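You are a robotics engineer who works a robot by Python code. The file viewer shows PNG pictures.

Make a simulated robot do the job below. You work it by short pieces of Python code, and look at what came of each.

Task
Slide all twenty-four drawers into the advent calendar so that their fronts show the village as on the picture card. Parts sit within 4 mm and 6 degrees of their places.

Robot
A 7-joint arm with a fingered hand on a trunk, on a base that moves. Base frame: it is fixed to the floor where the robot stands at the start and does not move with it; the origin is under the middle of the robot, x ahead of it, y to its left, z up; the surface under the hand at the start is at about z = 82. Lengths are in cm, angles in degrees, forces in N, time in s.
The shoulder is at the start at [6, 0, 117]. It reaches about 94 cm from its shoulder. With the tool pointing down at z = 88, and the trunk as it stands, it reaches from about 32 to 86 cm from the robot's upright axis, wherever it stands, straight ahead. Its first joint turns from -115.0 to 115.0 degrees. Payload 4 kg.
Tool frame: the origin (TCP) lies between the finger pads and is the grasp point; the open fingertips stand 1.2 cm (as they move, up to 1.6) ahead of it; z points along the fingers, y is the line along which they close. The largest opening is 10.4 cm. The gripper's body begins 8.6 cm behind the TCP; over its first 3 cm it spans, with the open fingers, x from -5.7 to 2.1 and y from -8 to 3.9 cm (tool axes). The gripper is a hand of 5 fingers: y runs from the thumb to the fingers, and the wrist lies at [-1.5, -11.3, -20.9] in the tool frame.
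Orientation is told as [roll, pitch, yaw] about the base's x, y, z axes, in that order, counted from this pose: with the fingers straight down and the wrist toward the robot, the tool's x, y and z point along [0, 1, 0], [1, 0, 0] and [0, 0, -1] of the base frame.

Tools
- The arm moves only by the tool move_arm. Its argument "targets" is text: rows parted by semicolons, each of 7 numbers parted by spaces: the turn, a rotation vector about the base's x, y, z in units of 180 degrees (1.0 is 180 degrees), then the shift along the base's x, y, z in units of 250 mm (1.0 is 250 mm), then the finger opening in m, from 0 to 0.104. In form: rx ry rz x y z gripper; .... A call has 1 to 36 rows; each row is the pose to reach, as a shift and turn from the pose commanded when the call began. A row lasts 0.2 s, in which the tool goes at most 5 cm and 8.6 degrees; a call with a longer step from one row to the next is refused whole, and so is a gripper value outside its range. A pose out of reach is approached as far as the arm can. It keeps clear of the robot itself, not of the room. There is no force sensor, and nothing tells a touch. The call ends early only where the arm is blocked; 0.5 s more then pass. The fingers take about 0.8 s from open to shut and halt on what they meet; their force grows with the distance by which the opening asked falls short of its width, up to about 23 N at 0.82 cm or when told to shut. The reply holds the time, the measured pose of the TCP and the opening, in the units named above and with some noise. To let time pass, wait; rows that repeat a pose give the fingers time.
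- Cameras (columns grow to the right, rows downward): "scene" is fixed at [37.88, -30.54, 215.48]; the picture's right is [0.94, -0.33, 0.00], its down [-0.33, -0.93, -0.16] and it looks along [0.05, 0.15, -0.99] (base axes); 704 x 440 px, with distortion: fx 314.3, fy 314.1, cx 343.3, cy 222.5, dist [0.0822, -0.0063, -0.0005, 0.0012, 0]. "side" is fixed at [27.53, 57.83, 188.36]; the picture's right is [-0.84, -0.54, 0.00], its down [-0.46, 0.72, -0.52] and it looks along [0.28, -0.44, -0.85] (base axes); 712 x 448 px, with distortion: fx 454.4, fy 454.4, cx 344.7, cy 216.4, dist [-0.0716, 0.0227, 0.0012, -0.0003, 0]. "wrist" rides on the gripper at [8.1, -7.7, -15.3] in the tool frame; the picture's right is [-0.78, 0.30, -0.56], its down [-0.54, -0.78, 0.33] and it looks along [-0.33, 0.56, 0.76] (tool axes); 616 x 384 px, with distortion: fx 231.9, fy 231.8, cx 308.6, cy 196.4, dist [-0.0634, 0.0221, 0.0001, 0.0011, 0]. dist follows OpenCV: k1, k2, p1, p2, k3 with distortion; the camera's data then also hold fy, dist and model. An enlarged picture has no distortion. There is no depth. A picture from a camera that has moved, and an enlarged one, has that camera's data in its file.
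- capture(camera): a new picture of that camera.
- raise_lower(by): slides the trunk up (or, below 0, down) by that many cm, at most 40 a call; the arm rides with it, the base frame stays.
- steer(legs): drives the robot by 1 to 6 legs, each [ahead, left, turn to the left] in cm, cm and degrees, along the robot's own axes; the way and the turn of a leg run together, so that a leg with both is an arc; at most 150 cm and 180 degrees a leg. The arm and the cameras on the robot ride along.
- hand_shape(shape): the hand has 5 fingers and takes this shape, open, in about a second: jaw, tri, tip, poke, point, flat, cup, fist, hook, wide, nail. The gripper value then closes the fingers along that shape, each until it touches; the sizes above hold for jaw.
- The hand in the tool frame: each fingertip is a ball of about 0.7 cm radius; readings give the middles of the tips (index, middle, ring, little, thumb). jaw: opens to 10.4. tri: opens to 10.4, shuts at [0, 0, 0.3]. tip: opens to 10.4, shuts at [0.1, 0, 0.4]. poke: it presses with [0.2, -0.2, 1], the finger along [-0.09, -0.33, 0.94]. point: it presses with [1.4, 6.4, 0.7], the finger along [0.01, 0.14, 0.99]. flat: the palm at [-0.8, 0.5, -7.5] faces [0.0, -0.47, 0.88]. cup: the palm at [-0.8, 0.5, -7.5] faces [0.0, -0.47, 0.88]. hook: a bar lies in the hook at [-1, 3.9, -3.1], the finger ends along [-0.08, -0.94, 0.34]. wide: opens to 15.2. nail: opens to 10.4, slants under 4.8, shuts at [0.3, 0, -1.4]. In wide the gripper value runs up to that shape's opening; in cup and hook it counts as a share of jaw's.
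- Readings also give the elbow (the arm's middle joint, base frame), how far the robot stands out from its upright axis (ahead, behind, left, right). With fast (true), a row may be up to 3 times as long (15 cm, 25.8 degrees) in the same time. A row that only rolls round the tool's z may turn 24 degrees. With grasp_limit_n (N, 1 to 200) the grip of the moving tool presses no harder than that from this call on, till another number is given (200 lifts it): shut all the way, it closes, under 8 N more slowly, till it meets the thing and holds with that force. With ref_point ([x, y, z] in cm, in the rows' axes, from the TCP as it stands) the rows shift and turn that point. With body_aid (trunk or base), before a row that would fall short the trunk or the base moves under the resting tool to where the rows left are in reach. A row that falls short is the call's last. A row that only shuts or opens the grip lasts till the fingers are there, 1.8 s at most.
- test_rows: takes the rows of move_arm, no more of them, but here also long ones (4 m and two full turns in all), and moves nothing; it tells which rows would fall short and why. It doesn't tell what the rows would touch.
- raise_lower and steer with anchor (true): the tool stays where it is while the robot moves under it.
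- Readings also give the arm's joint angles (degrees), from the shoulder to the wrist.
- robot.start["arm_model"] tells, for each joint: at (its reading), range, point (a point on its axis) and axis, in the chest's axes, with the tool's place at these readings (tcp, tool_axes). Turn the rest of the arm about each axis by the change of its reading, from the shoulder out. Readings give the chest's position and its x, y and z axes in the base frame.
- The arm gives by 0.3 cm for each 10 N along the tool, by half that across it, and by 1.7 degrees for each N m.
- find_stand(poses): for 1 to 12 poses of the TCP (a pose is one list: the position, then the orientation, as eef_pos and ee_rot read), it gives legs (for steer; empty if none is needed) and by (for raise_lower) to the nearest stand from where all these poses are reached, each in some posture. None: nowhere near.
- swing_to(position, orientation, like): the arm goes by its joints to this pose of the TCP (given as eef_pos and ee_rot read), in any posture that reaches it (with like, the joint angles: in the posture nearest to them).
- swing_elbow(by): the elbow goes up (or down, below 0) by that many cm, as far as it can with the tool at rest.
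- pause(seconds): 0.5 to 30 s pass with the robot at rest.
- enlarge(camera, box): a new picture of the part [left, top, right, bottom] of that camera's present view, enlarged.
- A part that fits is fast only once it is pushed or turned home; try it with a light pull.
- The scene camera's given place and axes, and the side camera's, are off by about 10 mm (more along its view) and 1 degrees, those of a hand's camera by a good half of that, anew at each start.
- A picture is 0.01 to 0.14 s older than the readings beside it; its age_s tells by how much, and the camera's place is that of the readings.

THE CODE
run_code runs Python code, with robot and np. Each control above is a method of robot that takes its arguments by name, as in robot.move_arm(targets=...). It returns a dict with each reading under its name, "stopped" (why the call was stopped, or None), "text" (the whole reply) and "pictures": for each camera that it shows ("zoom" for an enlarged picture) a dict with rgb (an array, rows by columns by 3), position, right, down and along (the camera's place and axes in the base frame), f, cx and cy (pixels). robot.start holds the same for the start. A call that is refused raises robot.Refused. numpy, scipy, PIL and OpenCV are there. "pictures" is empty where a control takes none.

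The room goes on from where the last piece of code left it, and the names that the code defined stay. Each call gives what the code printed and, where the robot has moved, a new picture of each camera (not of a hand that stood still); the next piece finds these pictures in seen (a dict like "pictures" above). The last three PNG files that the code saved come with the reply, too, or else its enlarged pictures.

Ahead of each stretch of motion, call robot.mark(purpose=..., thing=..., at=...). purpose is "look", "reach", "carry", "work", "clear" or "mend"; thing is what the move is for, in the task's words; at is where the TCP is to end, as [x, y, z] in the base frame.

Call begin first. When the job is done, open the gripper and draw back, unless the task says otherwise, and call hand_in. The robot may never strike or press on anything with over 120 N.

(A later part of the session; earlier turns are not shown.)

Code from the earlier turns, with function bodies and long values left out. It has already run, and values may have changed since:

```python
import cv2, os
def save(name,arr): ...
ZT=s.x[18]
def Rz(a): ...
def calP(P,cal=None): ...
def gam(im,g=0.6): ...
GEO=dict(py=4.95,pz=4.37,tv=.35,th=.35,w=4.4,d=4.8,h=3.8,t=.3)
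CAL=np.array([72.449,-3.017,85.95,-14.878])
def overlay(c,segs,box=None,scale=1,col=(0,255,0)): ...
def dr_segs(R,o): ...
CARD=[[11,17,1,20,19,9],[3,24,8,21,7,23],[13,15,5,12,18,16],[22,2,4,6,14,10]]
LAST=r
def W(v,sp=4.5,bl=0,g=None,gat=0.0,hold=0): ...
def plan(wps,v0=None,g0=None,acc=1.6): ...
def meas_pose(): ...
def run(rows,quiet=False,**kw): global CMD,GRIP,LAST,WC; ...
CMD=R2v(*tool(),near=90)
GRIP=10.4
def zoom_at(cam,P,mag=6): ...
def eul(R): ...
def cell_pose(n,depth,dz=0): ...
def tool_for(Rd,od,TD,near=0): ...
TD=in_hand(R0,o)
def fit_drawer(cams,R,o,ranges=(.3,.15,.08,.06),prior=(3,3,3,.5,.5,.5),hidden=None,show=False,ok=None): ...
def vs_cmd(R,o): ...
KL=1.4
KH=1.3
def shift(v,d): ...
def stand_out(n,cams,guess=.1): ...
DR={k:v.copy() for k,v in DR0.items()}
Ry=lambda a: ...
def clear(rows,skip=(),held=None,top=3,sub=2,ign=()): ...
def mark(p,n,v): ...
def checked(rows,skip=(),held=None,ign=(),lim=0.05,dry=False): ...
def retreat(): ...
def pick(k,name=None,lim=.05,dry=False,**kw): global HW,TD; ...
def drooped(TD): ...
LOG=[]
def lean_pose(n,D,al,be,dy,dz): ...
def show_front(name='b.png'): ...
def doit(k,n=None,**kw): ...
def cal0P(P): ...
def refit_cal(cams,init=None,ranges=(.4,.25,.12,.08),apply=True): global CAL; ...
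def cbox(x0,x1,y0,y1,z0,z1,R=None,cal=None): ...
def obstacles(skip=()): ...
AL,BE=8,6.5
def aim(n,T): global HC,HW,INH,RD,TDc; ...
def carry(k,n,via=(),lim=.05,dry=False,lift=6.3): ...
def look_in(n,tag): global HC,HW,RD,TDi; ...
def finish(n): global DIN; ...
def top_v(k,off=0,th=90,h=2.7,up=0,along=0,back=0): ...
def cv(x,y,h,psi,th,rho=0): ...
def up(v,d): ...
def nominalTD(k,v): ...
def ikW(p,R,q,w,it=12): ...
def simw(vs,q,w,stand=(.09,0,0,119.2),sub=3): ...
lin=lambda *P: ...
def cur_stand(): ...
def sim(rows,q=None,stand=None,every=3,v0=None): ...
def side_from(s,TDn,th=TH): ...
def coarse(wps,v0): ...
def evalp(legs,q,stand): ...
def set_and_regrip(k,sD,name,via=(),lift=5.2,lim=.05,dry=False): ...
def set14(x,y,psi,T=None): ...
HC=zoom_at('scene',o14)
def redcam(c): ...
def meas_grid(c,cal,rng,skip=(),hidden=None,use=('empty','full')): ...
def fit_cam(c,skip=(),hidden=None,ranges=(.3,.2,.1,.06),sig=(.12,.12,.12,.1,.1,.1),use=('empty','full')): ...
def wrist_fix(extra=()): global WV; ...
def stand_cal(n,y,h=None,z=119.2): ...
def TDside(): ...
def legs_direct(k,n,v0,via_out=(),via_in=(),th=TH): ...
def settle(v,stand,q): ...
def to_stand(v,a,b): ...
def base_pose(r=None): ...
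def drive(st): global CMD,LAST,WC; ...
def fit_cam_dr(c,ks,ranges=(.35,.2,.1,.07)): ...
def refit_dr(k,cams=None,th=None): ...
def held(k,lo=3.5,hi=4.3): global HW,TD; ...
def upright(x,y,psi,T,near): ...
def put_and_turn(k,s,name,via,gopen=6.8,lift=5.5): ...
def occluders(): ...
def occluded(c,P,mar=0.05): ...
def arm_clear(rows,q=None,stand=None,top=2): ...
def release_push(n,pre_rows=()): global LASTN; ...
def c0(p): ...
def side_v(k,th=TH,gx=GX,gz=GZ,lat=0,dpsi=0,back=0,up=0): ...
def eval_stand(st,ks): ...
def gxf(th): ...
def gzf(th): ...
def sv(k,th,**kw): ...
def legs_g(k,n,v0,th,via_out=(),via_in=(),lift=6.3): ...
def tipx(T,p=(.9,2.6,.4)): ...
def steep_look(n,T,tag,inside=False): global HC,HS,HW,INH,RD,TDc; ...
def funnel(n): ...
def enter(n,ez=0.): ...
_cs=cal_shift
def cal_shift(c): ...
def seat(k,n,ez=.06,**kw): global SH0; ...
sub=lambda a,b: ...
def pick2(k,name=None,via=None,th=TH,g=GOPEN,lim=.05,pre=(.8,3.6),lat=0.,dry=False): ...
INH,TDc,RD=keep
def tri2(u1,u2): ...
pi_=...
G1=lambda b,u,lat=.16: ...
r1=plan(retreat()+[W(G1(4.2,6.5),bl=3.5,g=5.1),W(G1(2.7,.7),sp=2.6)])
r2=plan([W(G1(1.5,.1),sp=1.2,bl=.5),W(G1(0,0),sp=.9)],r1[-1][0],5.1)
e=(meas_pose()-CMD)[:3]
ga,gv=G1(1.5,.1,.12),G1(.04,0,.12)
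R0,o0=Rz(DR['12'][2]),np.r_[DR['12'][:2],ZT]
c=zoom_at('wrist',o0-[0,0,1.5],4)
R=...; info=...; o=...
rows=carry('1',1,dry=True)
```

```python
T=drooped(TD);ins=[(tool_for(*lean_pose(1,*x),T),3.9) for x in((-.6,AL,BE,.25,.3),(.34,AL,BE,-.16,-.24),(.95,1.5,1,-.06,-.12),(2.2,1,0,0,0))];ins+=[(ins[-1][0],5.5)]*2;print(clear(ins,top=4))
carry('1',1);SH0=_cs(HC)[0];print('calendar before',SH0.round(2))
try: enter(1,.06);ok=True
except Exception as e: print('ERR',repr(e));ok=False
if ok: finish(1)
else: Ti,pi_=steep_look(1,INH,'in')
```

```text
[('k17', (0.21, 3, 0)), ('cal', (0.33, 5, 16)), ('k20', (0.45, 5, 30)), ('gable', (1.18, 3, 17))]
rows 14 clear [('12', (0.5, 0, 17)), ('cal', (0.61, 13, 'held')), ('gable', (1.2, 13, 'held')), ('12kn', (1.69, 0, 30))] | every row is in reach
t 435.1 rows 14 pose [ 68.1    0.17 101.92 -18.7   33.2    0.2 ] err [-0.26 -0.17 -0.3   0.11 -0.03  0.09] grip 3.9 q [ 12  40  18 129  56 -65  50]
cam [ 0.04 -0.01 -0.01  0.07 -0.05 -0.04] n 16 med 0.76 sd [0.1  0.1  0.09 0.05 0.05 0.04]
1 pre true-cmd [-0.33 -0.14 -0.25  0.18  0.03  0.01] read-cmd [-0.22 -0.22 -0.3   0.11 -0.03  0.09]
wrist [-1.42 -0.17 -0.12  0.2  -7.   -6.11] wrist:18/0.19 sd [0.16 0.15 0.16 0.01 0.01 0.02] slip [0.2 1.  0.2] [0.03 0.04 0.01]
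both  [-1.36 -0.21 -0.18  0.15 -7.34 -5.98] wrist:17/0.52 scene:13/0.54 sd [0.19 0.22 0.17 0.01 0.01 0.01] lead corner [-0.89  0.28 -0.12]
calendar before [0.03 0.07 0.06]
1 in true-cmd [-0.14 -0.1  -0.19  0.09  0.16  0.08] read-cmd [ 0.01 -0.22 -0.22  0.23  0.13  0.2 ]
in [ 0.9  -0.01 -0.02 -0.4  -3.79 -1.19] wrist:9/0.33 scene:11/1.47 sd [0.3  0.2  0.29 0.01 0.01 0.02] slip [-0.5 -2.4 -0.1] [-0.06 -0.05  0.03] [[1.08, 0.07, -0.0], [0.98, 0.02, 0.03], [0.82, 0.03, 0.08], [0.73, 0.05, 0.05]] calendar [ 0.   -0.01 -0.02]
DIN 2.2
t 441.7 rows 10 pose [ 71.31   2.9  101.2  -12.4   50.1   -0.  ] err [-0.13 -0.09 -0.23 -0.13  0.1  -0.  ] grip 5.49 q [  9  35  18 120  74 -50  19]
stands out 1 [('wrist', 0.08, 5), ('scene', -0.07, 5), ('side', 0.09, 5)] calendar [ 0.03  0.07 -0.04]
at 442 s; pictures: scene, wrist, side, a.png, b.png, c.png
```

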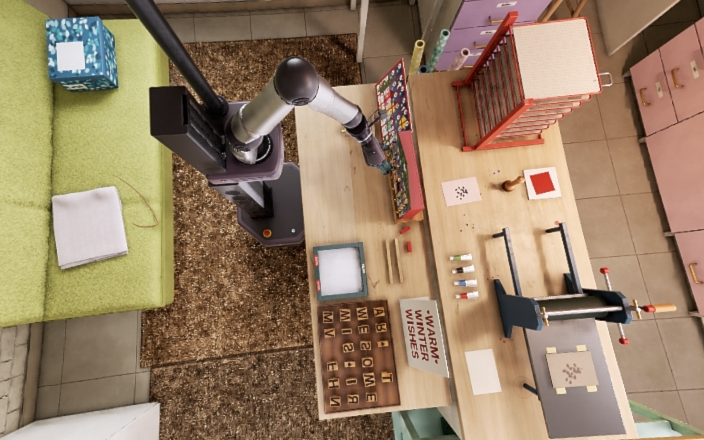

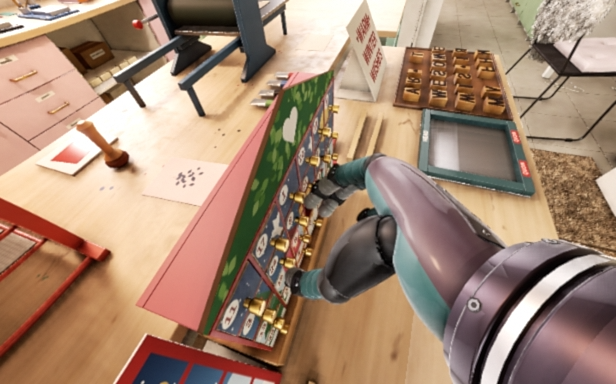

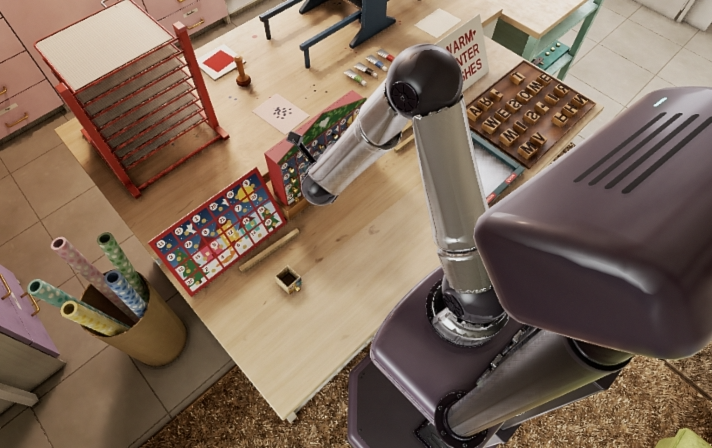

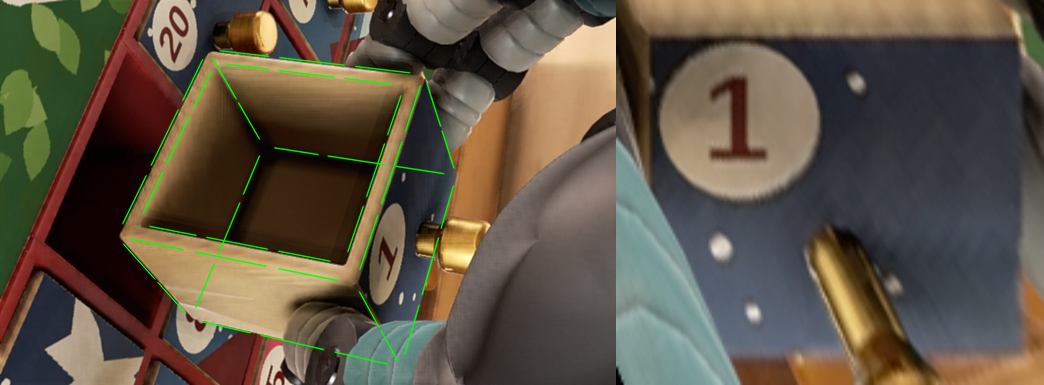

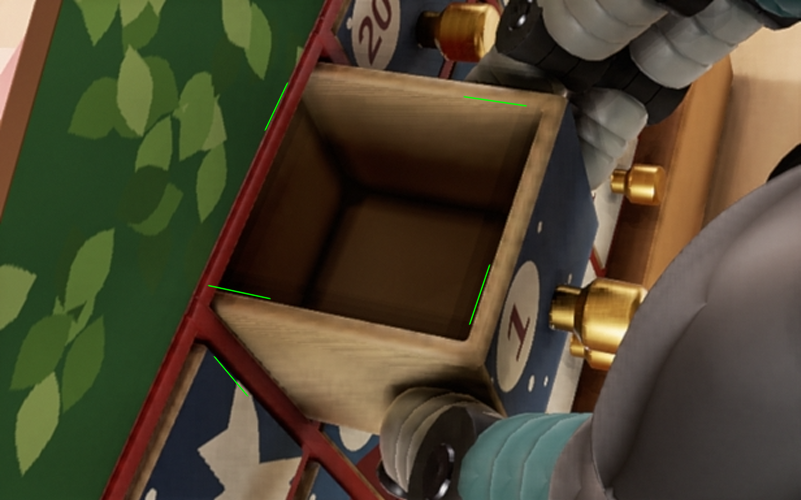

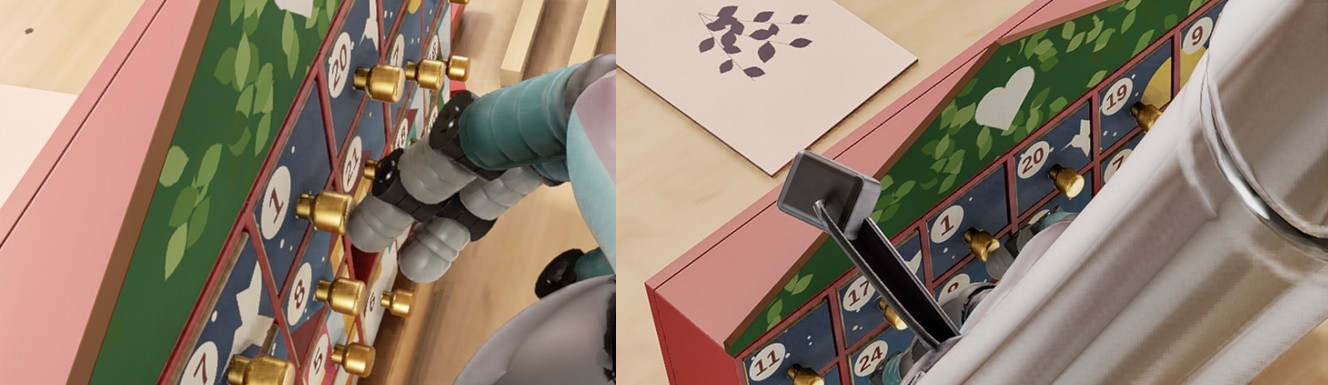

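```python
CMD[:3]+=Rz(CAL[3])@[-.12,-.08,-.17]
P=np.r_[DR['12'][:2],ZT-1.5];refit_dr('12',[(zoom_at('side',P),None)]);DR['12'][:2]+=[-.03,.04]
rows=pick('12',dry=True);sim(rows,every=0)
pick('12');show_front();print('index %.2f middle %.2f'%(tipx(TD),tipx(TD,(-.9,2.6,.4))))
cams=[zoom_at('scene',calP([0,7,12])),zoom_at('scene',calP([0,-7,12])),zoom_at('side',calP([0,-7,12])),zoom_at('side',calP([0,7,12]))]
refit_cal(cams,ranges=(.2,.12,.08),apply=False)
save('c.png',gam(zoom_at('side',calP([0,0,9]),5).rgb,.8))
rows=carry('12',12,dry=True);sim(rows,every=0)
```

```text
refit 12 [-0.   0.1  0.1] [-0.   -0.01 -0.02] side:22/0.11 sd [0.18 0.21 0.21 0.03 0.03 0.09]
rows 12 clear [('table', (0.85, 11, 29)), ('k17', (4.65, 0, 0)), ('k11', (4.66, 0, 0)), ('k8', (4.92, 0, 16))] | every row is in reach
    end [-26.  69.  26. 114.  84. -77.  52.] max err 0.0 max step 6.0 margin [ 86.  51. 115.  21.  74.  37. 120.]
rows 12 clear [('table', (0.85, 11, 29)), ('k17', (4.65, 0, 0)), ('k11', (4.66, 0, 0)), ('k8', (4.92, 0, 16))] | every row is in reach
t 445.9 rows 14 pose [ 63.34  27.23  84.28 -11.2   50.1   -0.  ] err [ 0.28 -0.08 -0.08  0.03  0.1  -0.  ] grip 4.16 q [-26  69  26 115  84 -76  53]
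held [ 0.6 -0.   0.2] [ 0.08 -0.2  -0.01] TD [ 1.95  0.09 -0.26] wrist:18/0.11 sd [0.16 0.17 0.16 0.01 0.01 0.02] [[0.85, 2.76, 0.38], [-0.95, 2.71, 0.28]] [-0.05, -2.7, 0.18]
index 2.00 middle 0.62
calendar [ 72.843  -3.466  86.929 -12.002] vs start [ 0.73 -0.02] 2.18 16 0.13
rows 13 clear [('cal', (0.61, 12, 'held')), ('k21', (1.1, 12, 'held')), ('table', (2.02, 0, 28)), ('k5', (2.14, 10, 'held'))] | every row is in reach
    end [  8.  51.   5. 121.  51. -56.  50.] max err 0.0 max step 6.0 margin [ 86.  67. 118.  22.  76.  38. 118.]
at 446 s; pictures: scene, wrist, side, a.png, b.png, c.png
```

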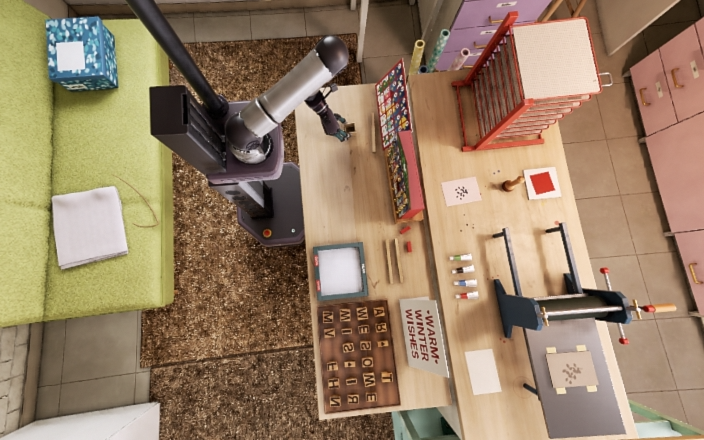

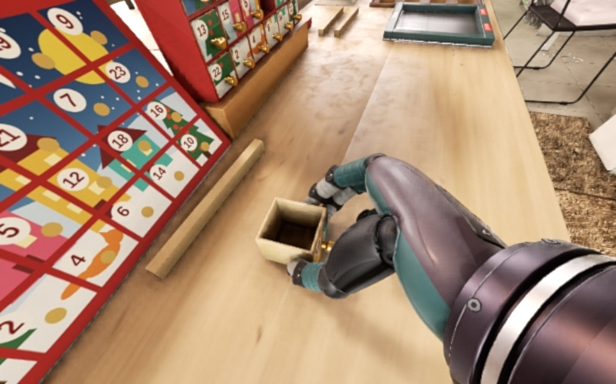

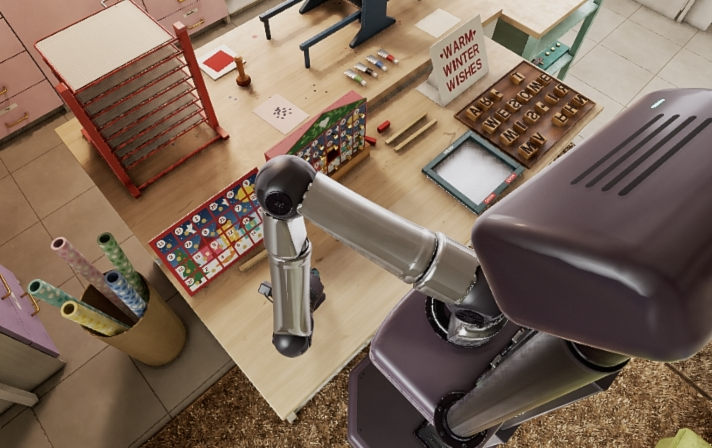

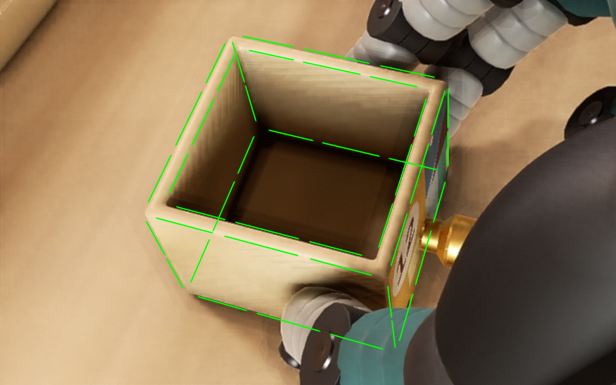

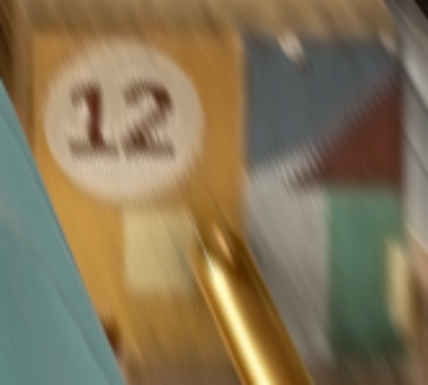

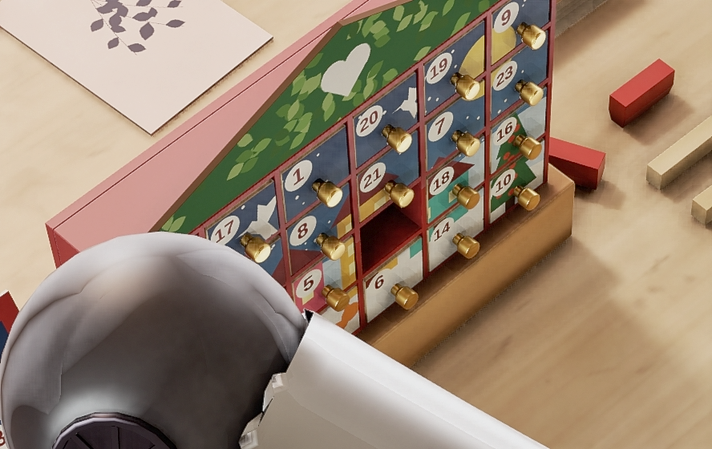

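```python
try: carry('12',12);okc=True
except Exception as e: print('ERR',repr(e));okc=False
SH0=_cs(HC)[0];print('calendar before',SH0.round(2))
keep=(INH,TDc,RD)
Tn,pt=steep_look(12,INH if okc else drooped(TD),'pre');print('true-cmd',((pt-CMD[:3])@Rz(CAL[3])).round(2))
RDs=RD;INH,TDc,RD=keep
```

```text
rows 13 clear [('cal', (0.61, 12, 'held')), ('k21', (1.1, 12, 'held')), ('table', (2.02, 0, 28)), ('k5', (2.14, 10, 'held'))] | every row is in reach
t 449.0 rows 13 pose [ 68.03  -4.41  93.62 -19.3   41.8   -0.4 ] err [ 0.33  0.03 -0.08 -0.14  0.02  0.29] grip 4.01 q [ 10  51   7 121  51 -56  49]
cam [ 0.    0.04 -0.06 -0.03  0.03 -0.08] n 20 med 0.25 sd [0.08 0.08 0.09 0.03 0.03 0.02]
12 pre true-cmd [ 0.22  0.07 -0.06 -0.21  0.01  0.16] read-cmd [ 0.32  0.1  -0.08 -0.14  0.02  0.29]
wrist [-0.87  0.06  0.12 -0.08 -7.71 -6.85] wrist:18/0.20 sd [0.2  0.19 0.16 0.01 0.01 0.02] slip [-0.3  0.3 -0.1] [0.02 0.12 0.02]
both  [-0.85  0.05  0.11 -0.14 -7.93 -6.77] wrist:18/0.25 scene:10/0.40 sd [0.2  0.24 0.16 0.01 0.01 0.01] lead corner [-0.33  0.04  0.15]
calendar before [0.03 0.12 0.04]
wrist [-0.86 -0.02  0.08 -0.05 -7.77 -6.88] wrist:18/0.21 sd [0.19 0.18 0.16 0.01 0.01 0.02] slip [ 0.1  0.2 -0.1] [-0.    0.01  0.03]
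pre edges [('scene', 10), ('side', 0)] res [ 0.5  0.1 -0.6 -0.6 -0.3  0.9 -0.1 -0.1 -0.1 -0.5 -0.2  0.5  0.1] shift [-0.03  0.06  0.01] sd [0.04 0.03 0.12]
rel [-0.89  0.04  0.1  -0.05 -7.77 -6.88] corners [[-0.37, 0.04, 0.14], [-0.9, 0.07, 0.15], [-0.88, -0.02, -0.04], [-1.41, 0.13, -0.05]] calendar [ 0.   -0.01 -0.02]
true-cmd [ 0.19  0.06 -0.09]
at 449 s; pictures: scene, wrist, side, a.png, b.png, c.png
```

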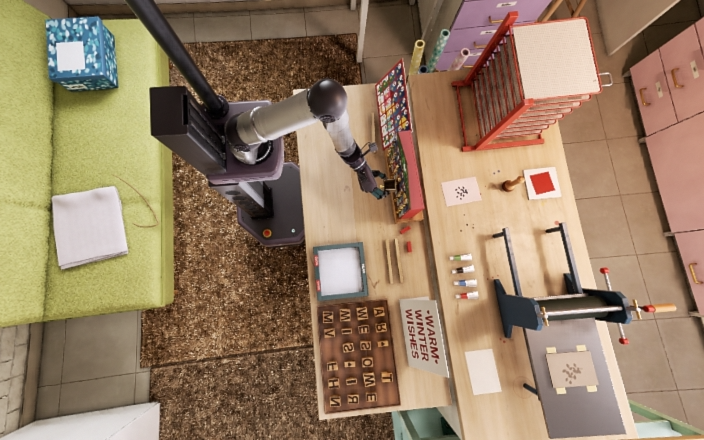

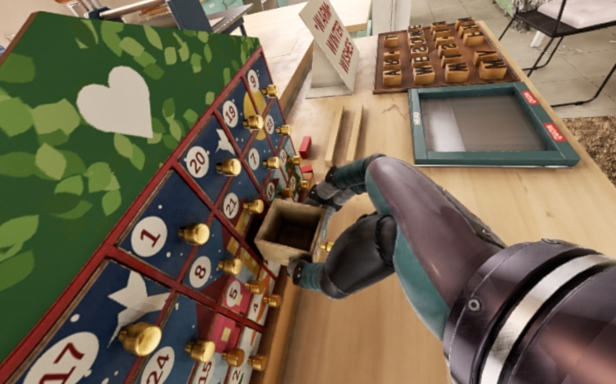

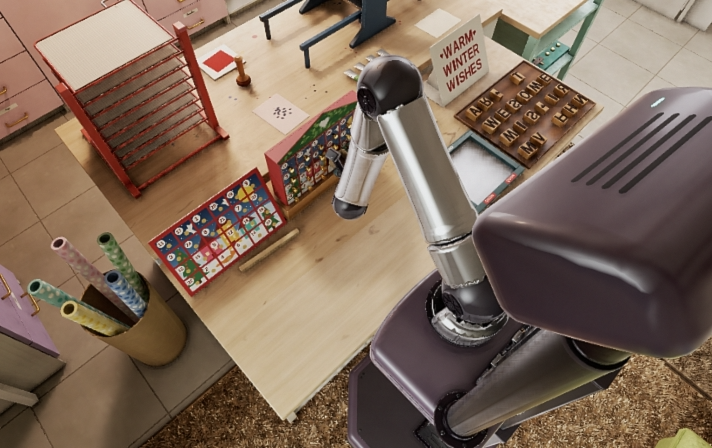

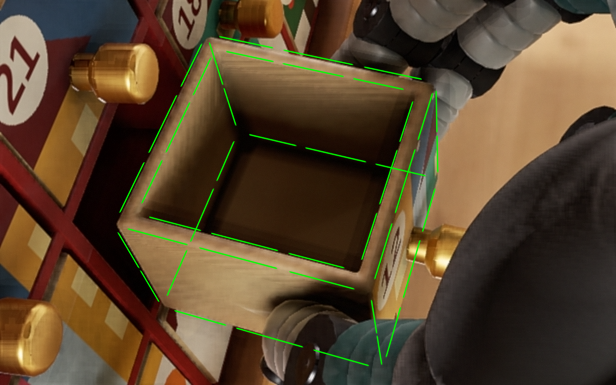

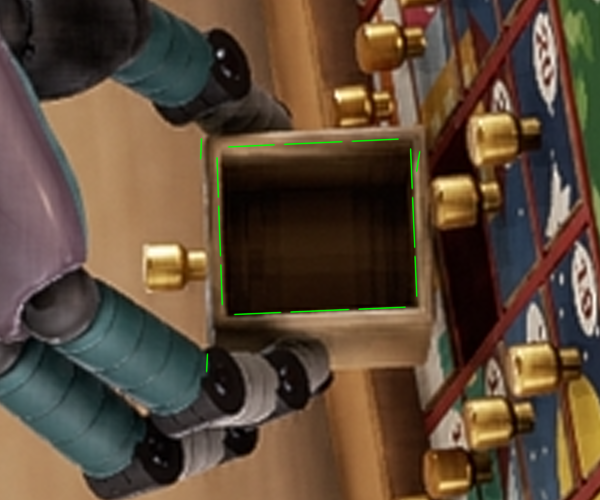

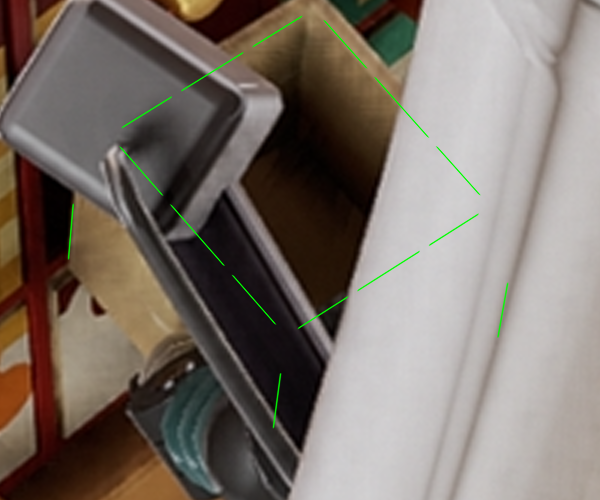

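```python
ptrue=CMD[:3]+Rz(CAL[3])@LOG[-1][2][:3]
CMD[:3]+=Rz(CAL[3])@[.14,.02,0];R,o=RD;TDc=vs_cmd(R,o-.5*(ptrue-CMD[:3]))
try: enter(12,.02);ok=True
except Exception as e: print('ERR',repr(e));ok=False
if ok: finish(12)
else: Ti,pi_=steep_look(12,INH,'in')
```

```text
12 in true-cmd [-0.13 -0.01  0.08 -0.07  0.18 -0.17] read-cmd [-0.17  0.11  0.06 -0.1   0.19 -0.04]
in [ 0.69  0.    0.04 -0.56 -2.29 -0.59] wrist:10/0.21 scene:11/0.29 sd [0.31 0.22 0.24 0.01 0.01 0.02] slip [-0.3 -1.   0.2] [-0.04 -0.05  0.  ] [[0.79, 0.06, 0.05], [0.74, 0.02, 0.1], [0.64, 0.02, 0.02], [0.59, 0.06, -0.03]] calendar [0.02 0.03 0.03]
DIN 1.84
t 455.0 rows 10 pose [ 70.1   -1.77  92.63 -12.2   50.2   -0.  ] err [-0.27  0.12 -0.05  0.07  0.2  -0.  ] grip 5.5 q [  7  49   7 118  56 -47  36]
stands out 12 [('wrist', -0.02, 5), ('scene', -0.02, 5), ('side', nan, 0)] calendar [ 0.   -0.01  0.  ]
at 455 s; pictures: scene, wrist, side, b.png, c.png
```

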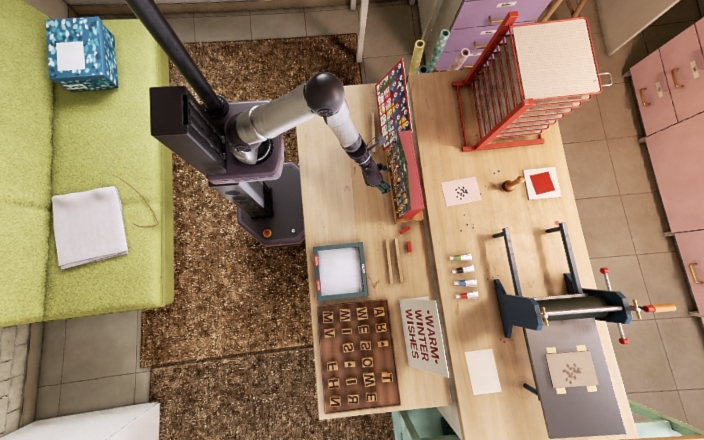

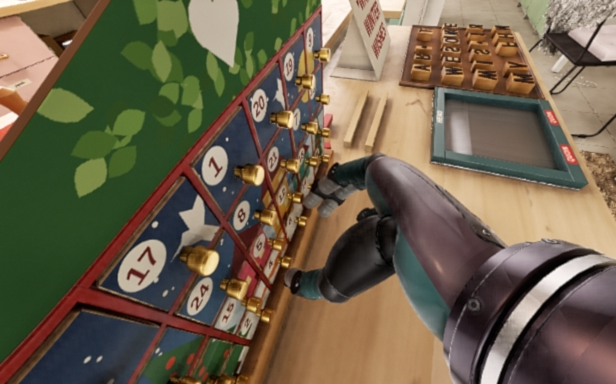

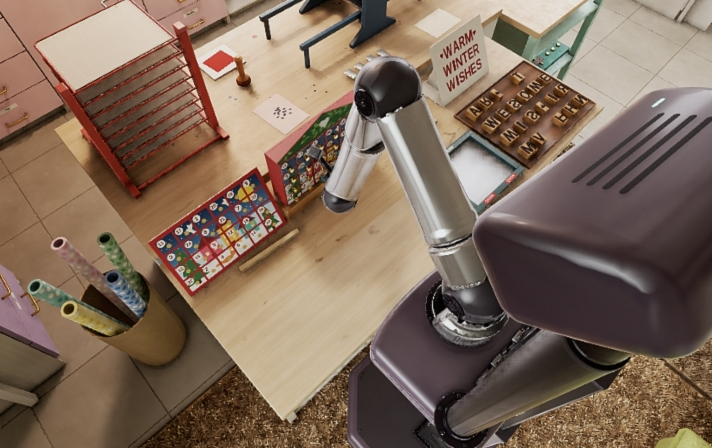

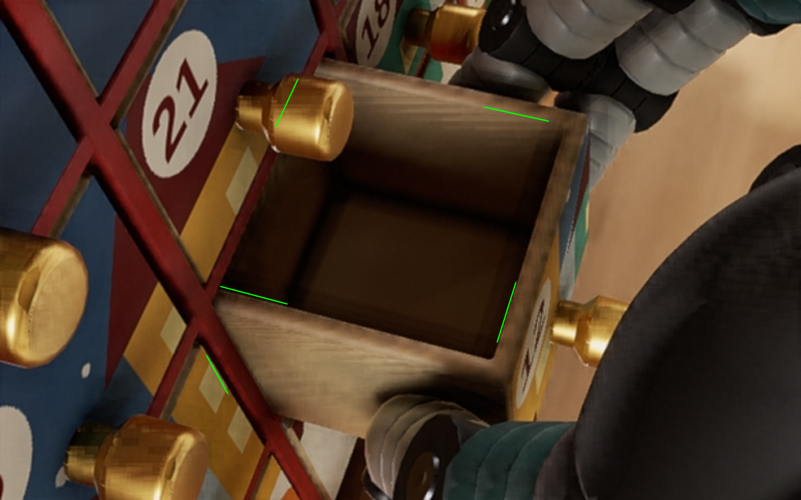

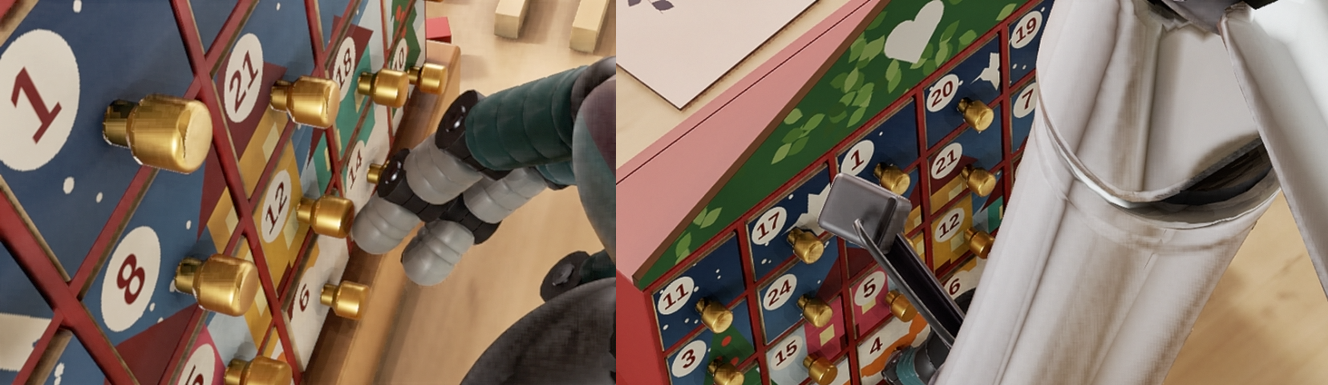

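```python
dv,info=wrist_fix();print(dv.round(2),info)
RES={}
for i in range(4):
    for j in range(6):
        n=CARD[i][j];P=cell_pose(n,GEO['d'])[1]+Rz(CAL[3])@[-2.4,0,-1.9]
        cams=[(zoom_at('scene',P),None),(zoom_at('side',P),None)]
        try: cams.append((zoom_at('wrist',P,3.2 if i<2 and j<3 else 5),dv))
        except Exception as e: pass
        RES[n]=stand_out(n,cams,.08);print(n,RES[n])
save('a.png',gam(zoom_at('wrist',calP([0,7.3,15]),2.2).rgb,.7))
```

```text
[-0.03  0.1  -0.1   0.08 -0.09 -0.09] n 22 med 0.48 sd [0.07 0.09 0.07 0.03 0.02 0.01]
11 [('scene', 0.23, 5), ('side', 0.08, 5), ('wrist', 0.01, 1)]
17 [('scene', -0.17, 5), ('side', 0.06, 1), ('wrist', 0.04, 4)]
1 [('scene', 0.05, 5), ('side', 0.15, 2), ('wrist', 0.04, 5)]
20 [('scene', 0.13, 5), ('side', 0.07, 2), ('wrist', 0.02, 3)]
19 [('scene', -0.04, 5), ('side', nan, 0), ('wrist', 0.01, 4)]
9 [('scene', 0.03, 5), ('side', nan, 0), ('wrist', 0.09, 5)]
3 [('scene', 0.19, 5), ('side', -0.02, 5), ('wrist', -0.04, 1)]
24 [('scene', 0.07, 4), ('side', 0.14, 3), ('wrist', 0.14, 5)]
8 [('scene', 0.12, 4), ('side', nan, 0), ('wrist', -0.01, 5)]
21 [('scene', 0.12, 5), ('side', -0.01, 1), ('wrist', 0.01, 5)]
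7 [('scene', 0.04, 5), ('side', nan, 0), ('wrist', 0.07, 5)]
23 [('scene', 0.16, 5), ('side', nan, 0), ('wrist', 0.01, 5)]
13 [('scene', 0.06, 5), ('side', 0.18, 5), ('wrist', 0.34, 1)]
15 [('scene', 0.16, 5), ('side', -0.01, 5), ('wrist', 0.01, 5)]
5 [('scene', 0.13, 5), ('side', 0.02, 2), ('wrist', 0.04, 5)]
12 [('scene', -0.02, 5), ('side', nan, 0), ('wrist', -0.01, 5)]
18 [('scene', 0.07, 5), ('side', nan, 0), ('wrist', 0.09, 5)]
16 [('scene', 0.07, 5), ('side', nan, 0), ('wrist', 0.17, 5)]
22 [('scene', 0.05, 5), ('side', 0.06, 5), ('wrist', 0.14, 1)]
2 [('scene', 0.03, 5), ('side', 0.04, 5), ('wrist', 0.07, 5)]
4 [('scene', -0.04, 5), ('side', -0.0, 1), ('wrist', 0.01, 5)]
6 [('scene', 0.13, 4), ('side', nan, 0), ('wrist', 0.15, 5)]
14 [('scene', 0.06, 5), ('side', nan, 0), ('wrist', 0.1, 2)]
10 [('scene', 0.09, 5), ('side', nan, 0), ('wrist', 0.11, 5)]
at 455 s; pictures: a.png
```

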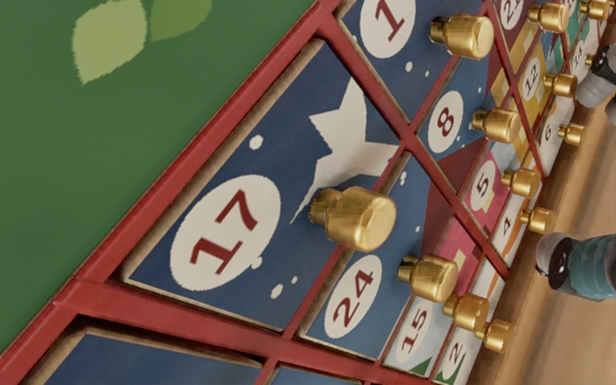

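```python
def knob_tiles(cam='scene',S=60,dv=None):
    rowsI=[];OUT={}
    for i in range(4):
        tiles=[]
        for j in range(6):
            y=(2.5-j)*GEO['py'];z=GEO['th']+(3-i)*GEO['pz']+KH;c=zoom_at(cam,calP([-.8,y,z]))
            ys=y+np.linspace(1.4,-1.4,int(2.8*S));xs=np.linspace(.4,-2.6,int(3*S))
            X,Y=np.meshgrid(xs,ys,indexing='ij');P=np.stack([X,Y,np.full_like(X,z)],-1).reshape(-1,3)@Rz(CAL[3]).T+CAL[:3]
            uv=c.proj(P).reshape(len(xs),len(ys),2).astype(np.float32)
            im=gam(cv2.remap(c.rgb,uv[...,0],uv[...,1],cv2.INTER_CUBIC),.8).copy()
            for x,col in((-KL,(0,255,0)),(-KL-.4,(255,0,0))):
                r=int(round((.4-x)/3*(len(xs)-1)));im[r,:45]=col;im[r,-45:]=col
            cv2.putText(im,str(CARD[i][j]),(3,172),0,.55,(255,255,255),2);tiles.append(np.pad(im,((1,1),(1,1),(0,0))))
        rowsI.append(np.hstack(tiles))
    return np.vstack(rowsI)
save('a.png',knob_tiles('scene'))
```

```text
at 455 s; pictures: a.png
```

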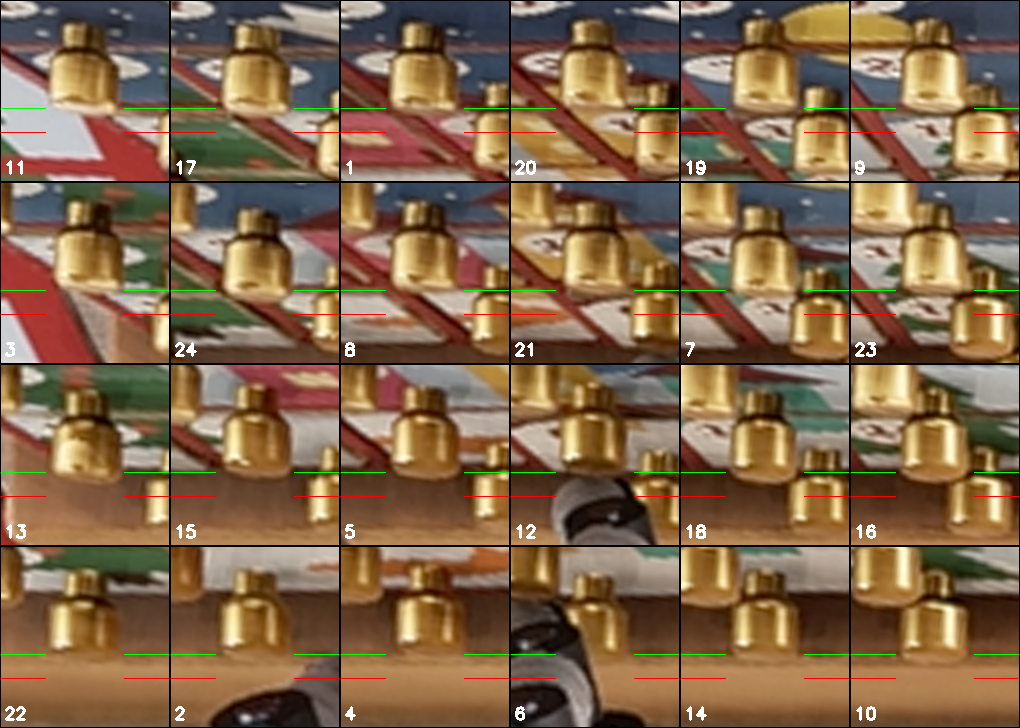

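```python
ve=shift(CMD,[-14,12,8])
rows=plan([W(shift(CMD,[-5,0,.5]),sp=3.,bl=3),W(ve,sp=4.5,g=9.0,gat=.15)]);checked(rows[1:],ign=['k12']);sim(rows,every=0);print(arm_clear(rows))
robot.mark(purpose='clear',thing='advent calendar',at=[float(x) for x in ve[:3]]);run(rows)
print(clear([(CMD,GRIP)]*2,top=3))
save('a.png',gam(zoom_at('side',calP([0,0,11]),5).rgb,.8))
save('b.png',knob_tiles('scene'))
save('c.png',gam(zoom_at('wrist',calP([0,0,9]),2.0).rgb,.8))
```

```text
rows 7 clear [('k5', (4.18, 0, 0)), ('k15', (4.35, 0, 0)), ('k21', (4.42, 0, 17)), ('cal', (4.57, 0, 16))] | every row is in reach
    end [ -8.  28.  21. 141.  83. -60.  38.] max err 0.0 max step 8.0 margin [104.  46. 126.  11.  81.  55. 130.]
[('gable', (14.0, 0)), ('cal', (14.3, 0))]
t 457.2 rows 8 pose [ 59.07  12.76 101.76 -12.    50.2   -0.1 ] err [-0.17 -0.05  1.08  0.27  0.2  -0.1 ] grip 9.11 q [ -8  25  20 142  85 -58  35]
[('k17', (13.69, 1, 17)), ('k24', (14.04, 1, 17)), ('k11', (14.25, 1, 17))]
at 457 s; pictures: scene, wrist, side, a.png, b.png, c.png
```

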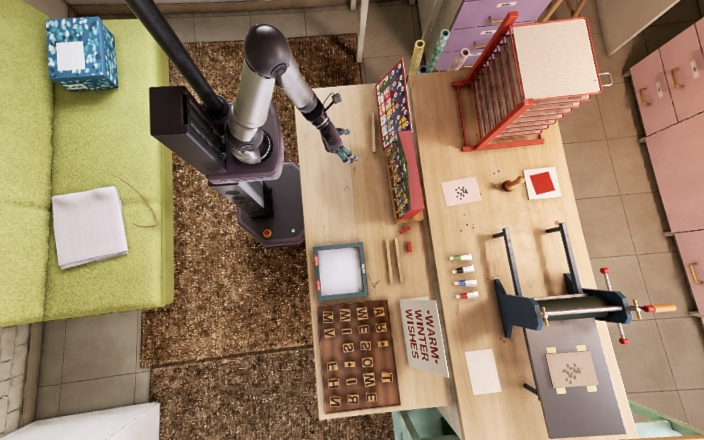

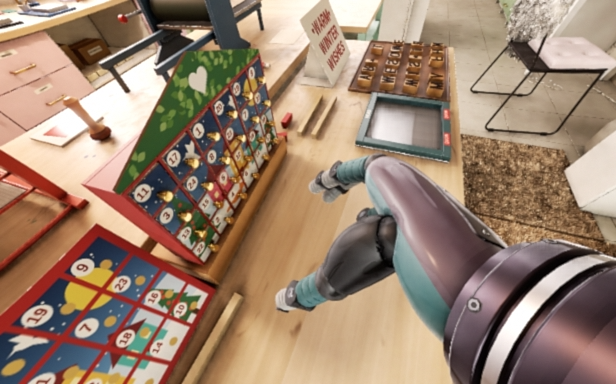

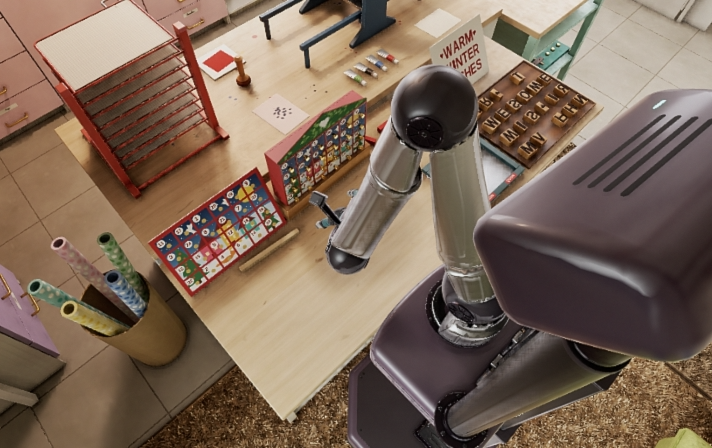

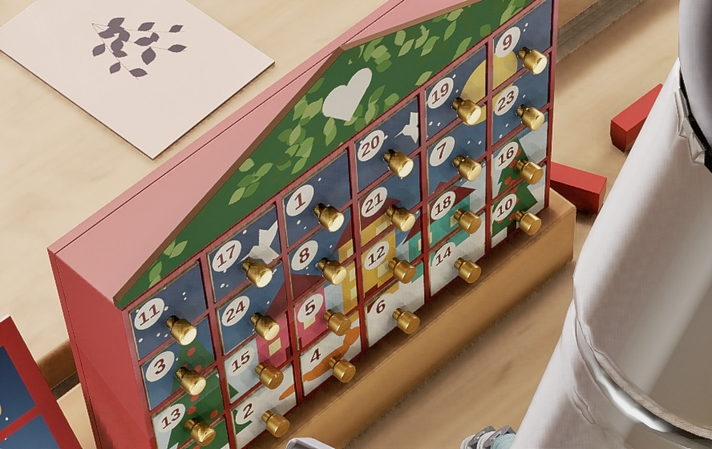

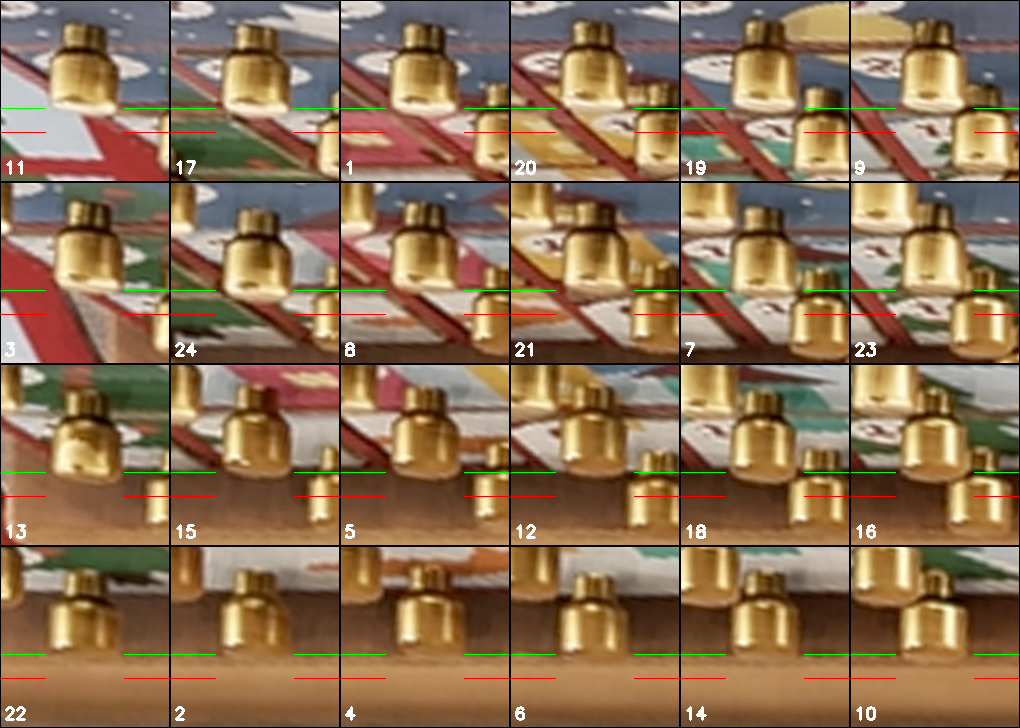

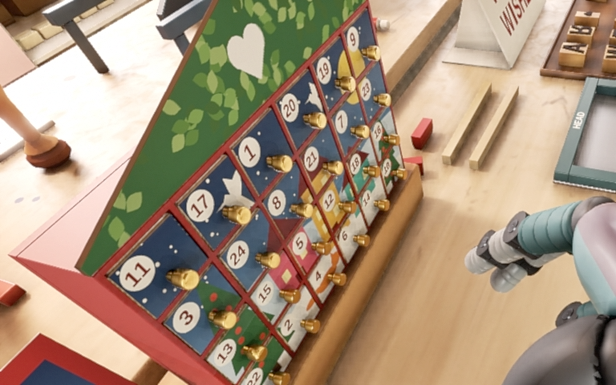

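```python
def warp(c,o,ex,ey,w,h,S=22):
    U,V=np.meshgrid(np.linspace(0,w,int(w*S)),np.linspace(0,h,int(h*S)));P=o+U[...,None]*ex+V[...,None]*ey
    uv=c.proj(P.reshape(-1,3)).reshape(U.shape+(2,)).astype(np.float32);return cv2.remap(c.rgb,uv[...,0],uv[...,1],cv2.INTER_CUBIC)
Rc=Rz(CAL[3]);A=warp(zoom_at('side',calP([0,0,9]),3.6),calP([0,15.7,18.3]),Rc@[0,-1,0],np.array([0,0,-1.]),31.4,18.9)
c_,R_,h_=obstacles()['card'];B=warp(zoom_at('side',c_,3.4),c_+R_@(h_*[-1,1,1]),R_@[0,-1,0],R_@[0,0,-1],31.4,18.9)
save('a.png',np.hstack([gam(A,.75),gam(B,.85)]))
s0=robot.start['pictures']['scene']['rgb'];s1=robot.capture(camera='scene')['pictures']['scene']['rgb']
save('b.png',cv2.resize(np.hstack([s0[40:430,280:660],s1[40:430,280:660]]),None,fx=1.9,fy=1.9,interpolation=cv2.INTER_CUBIC))
```

```text
at 457 s; pictures: a.png, b.png
```

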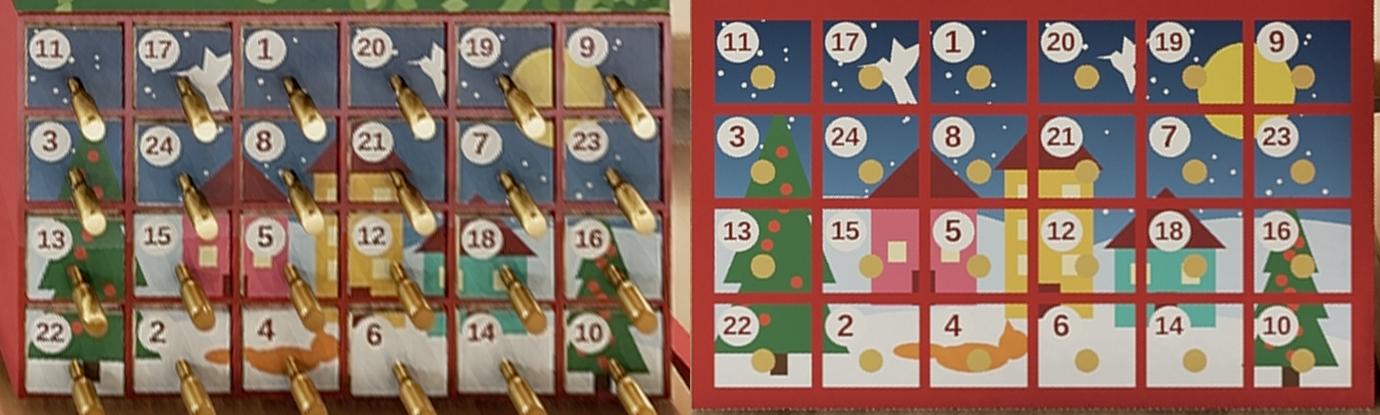

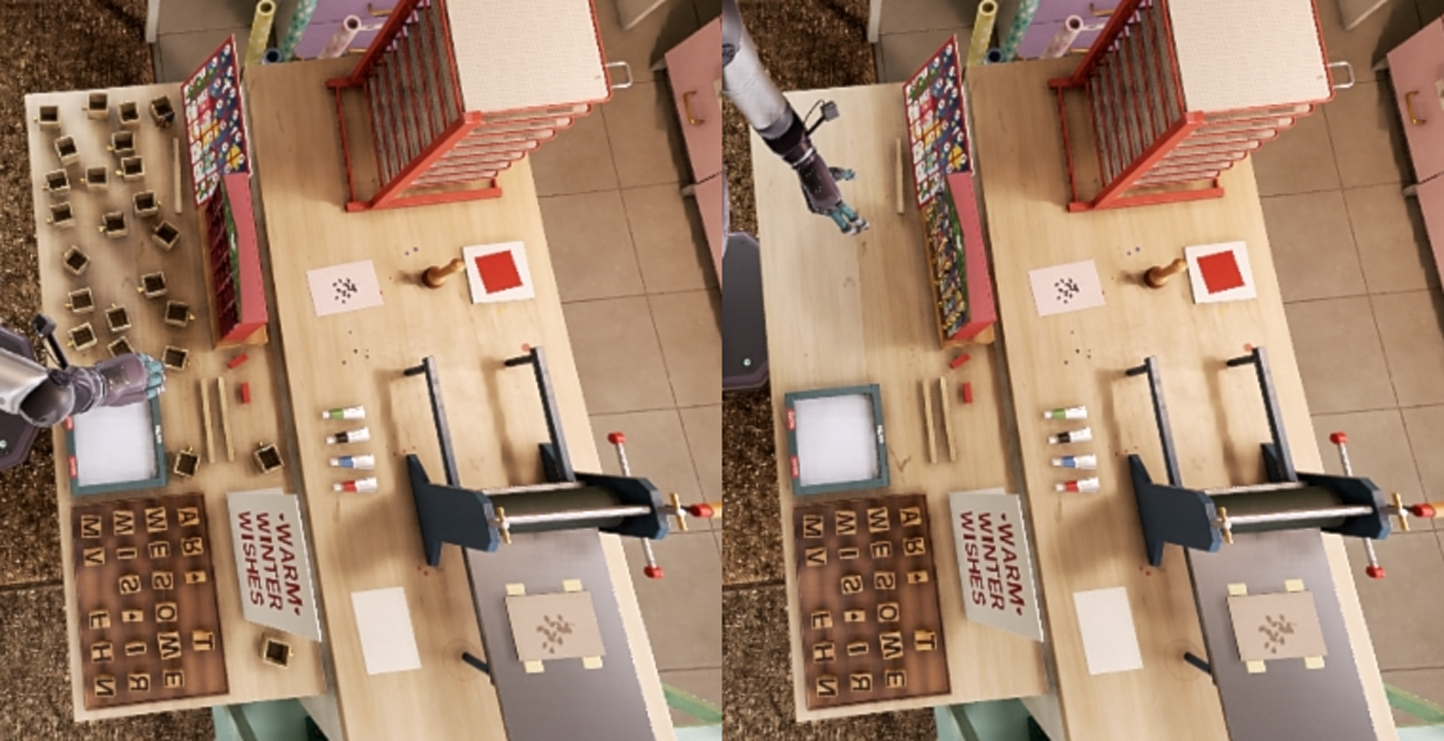

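Request:
hand_in()

```text
Handed in.
```

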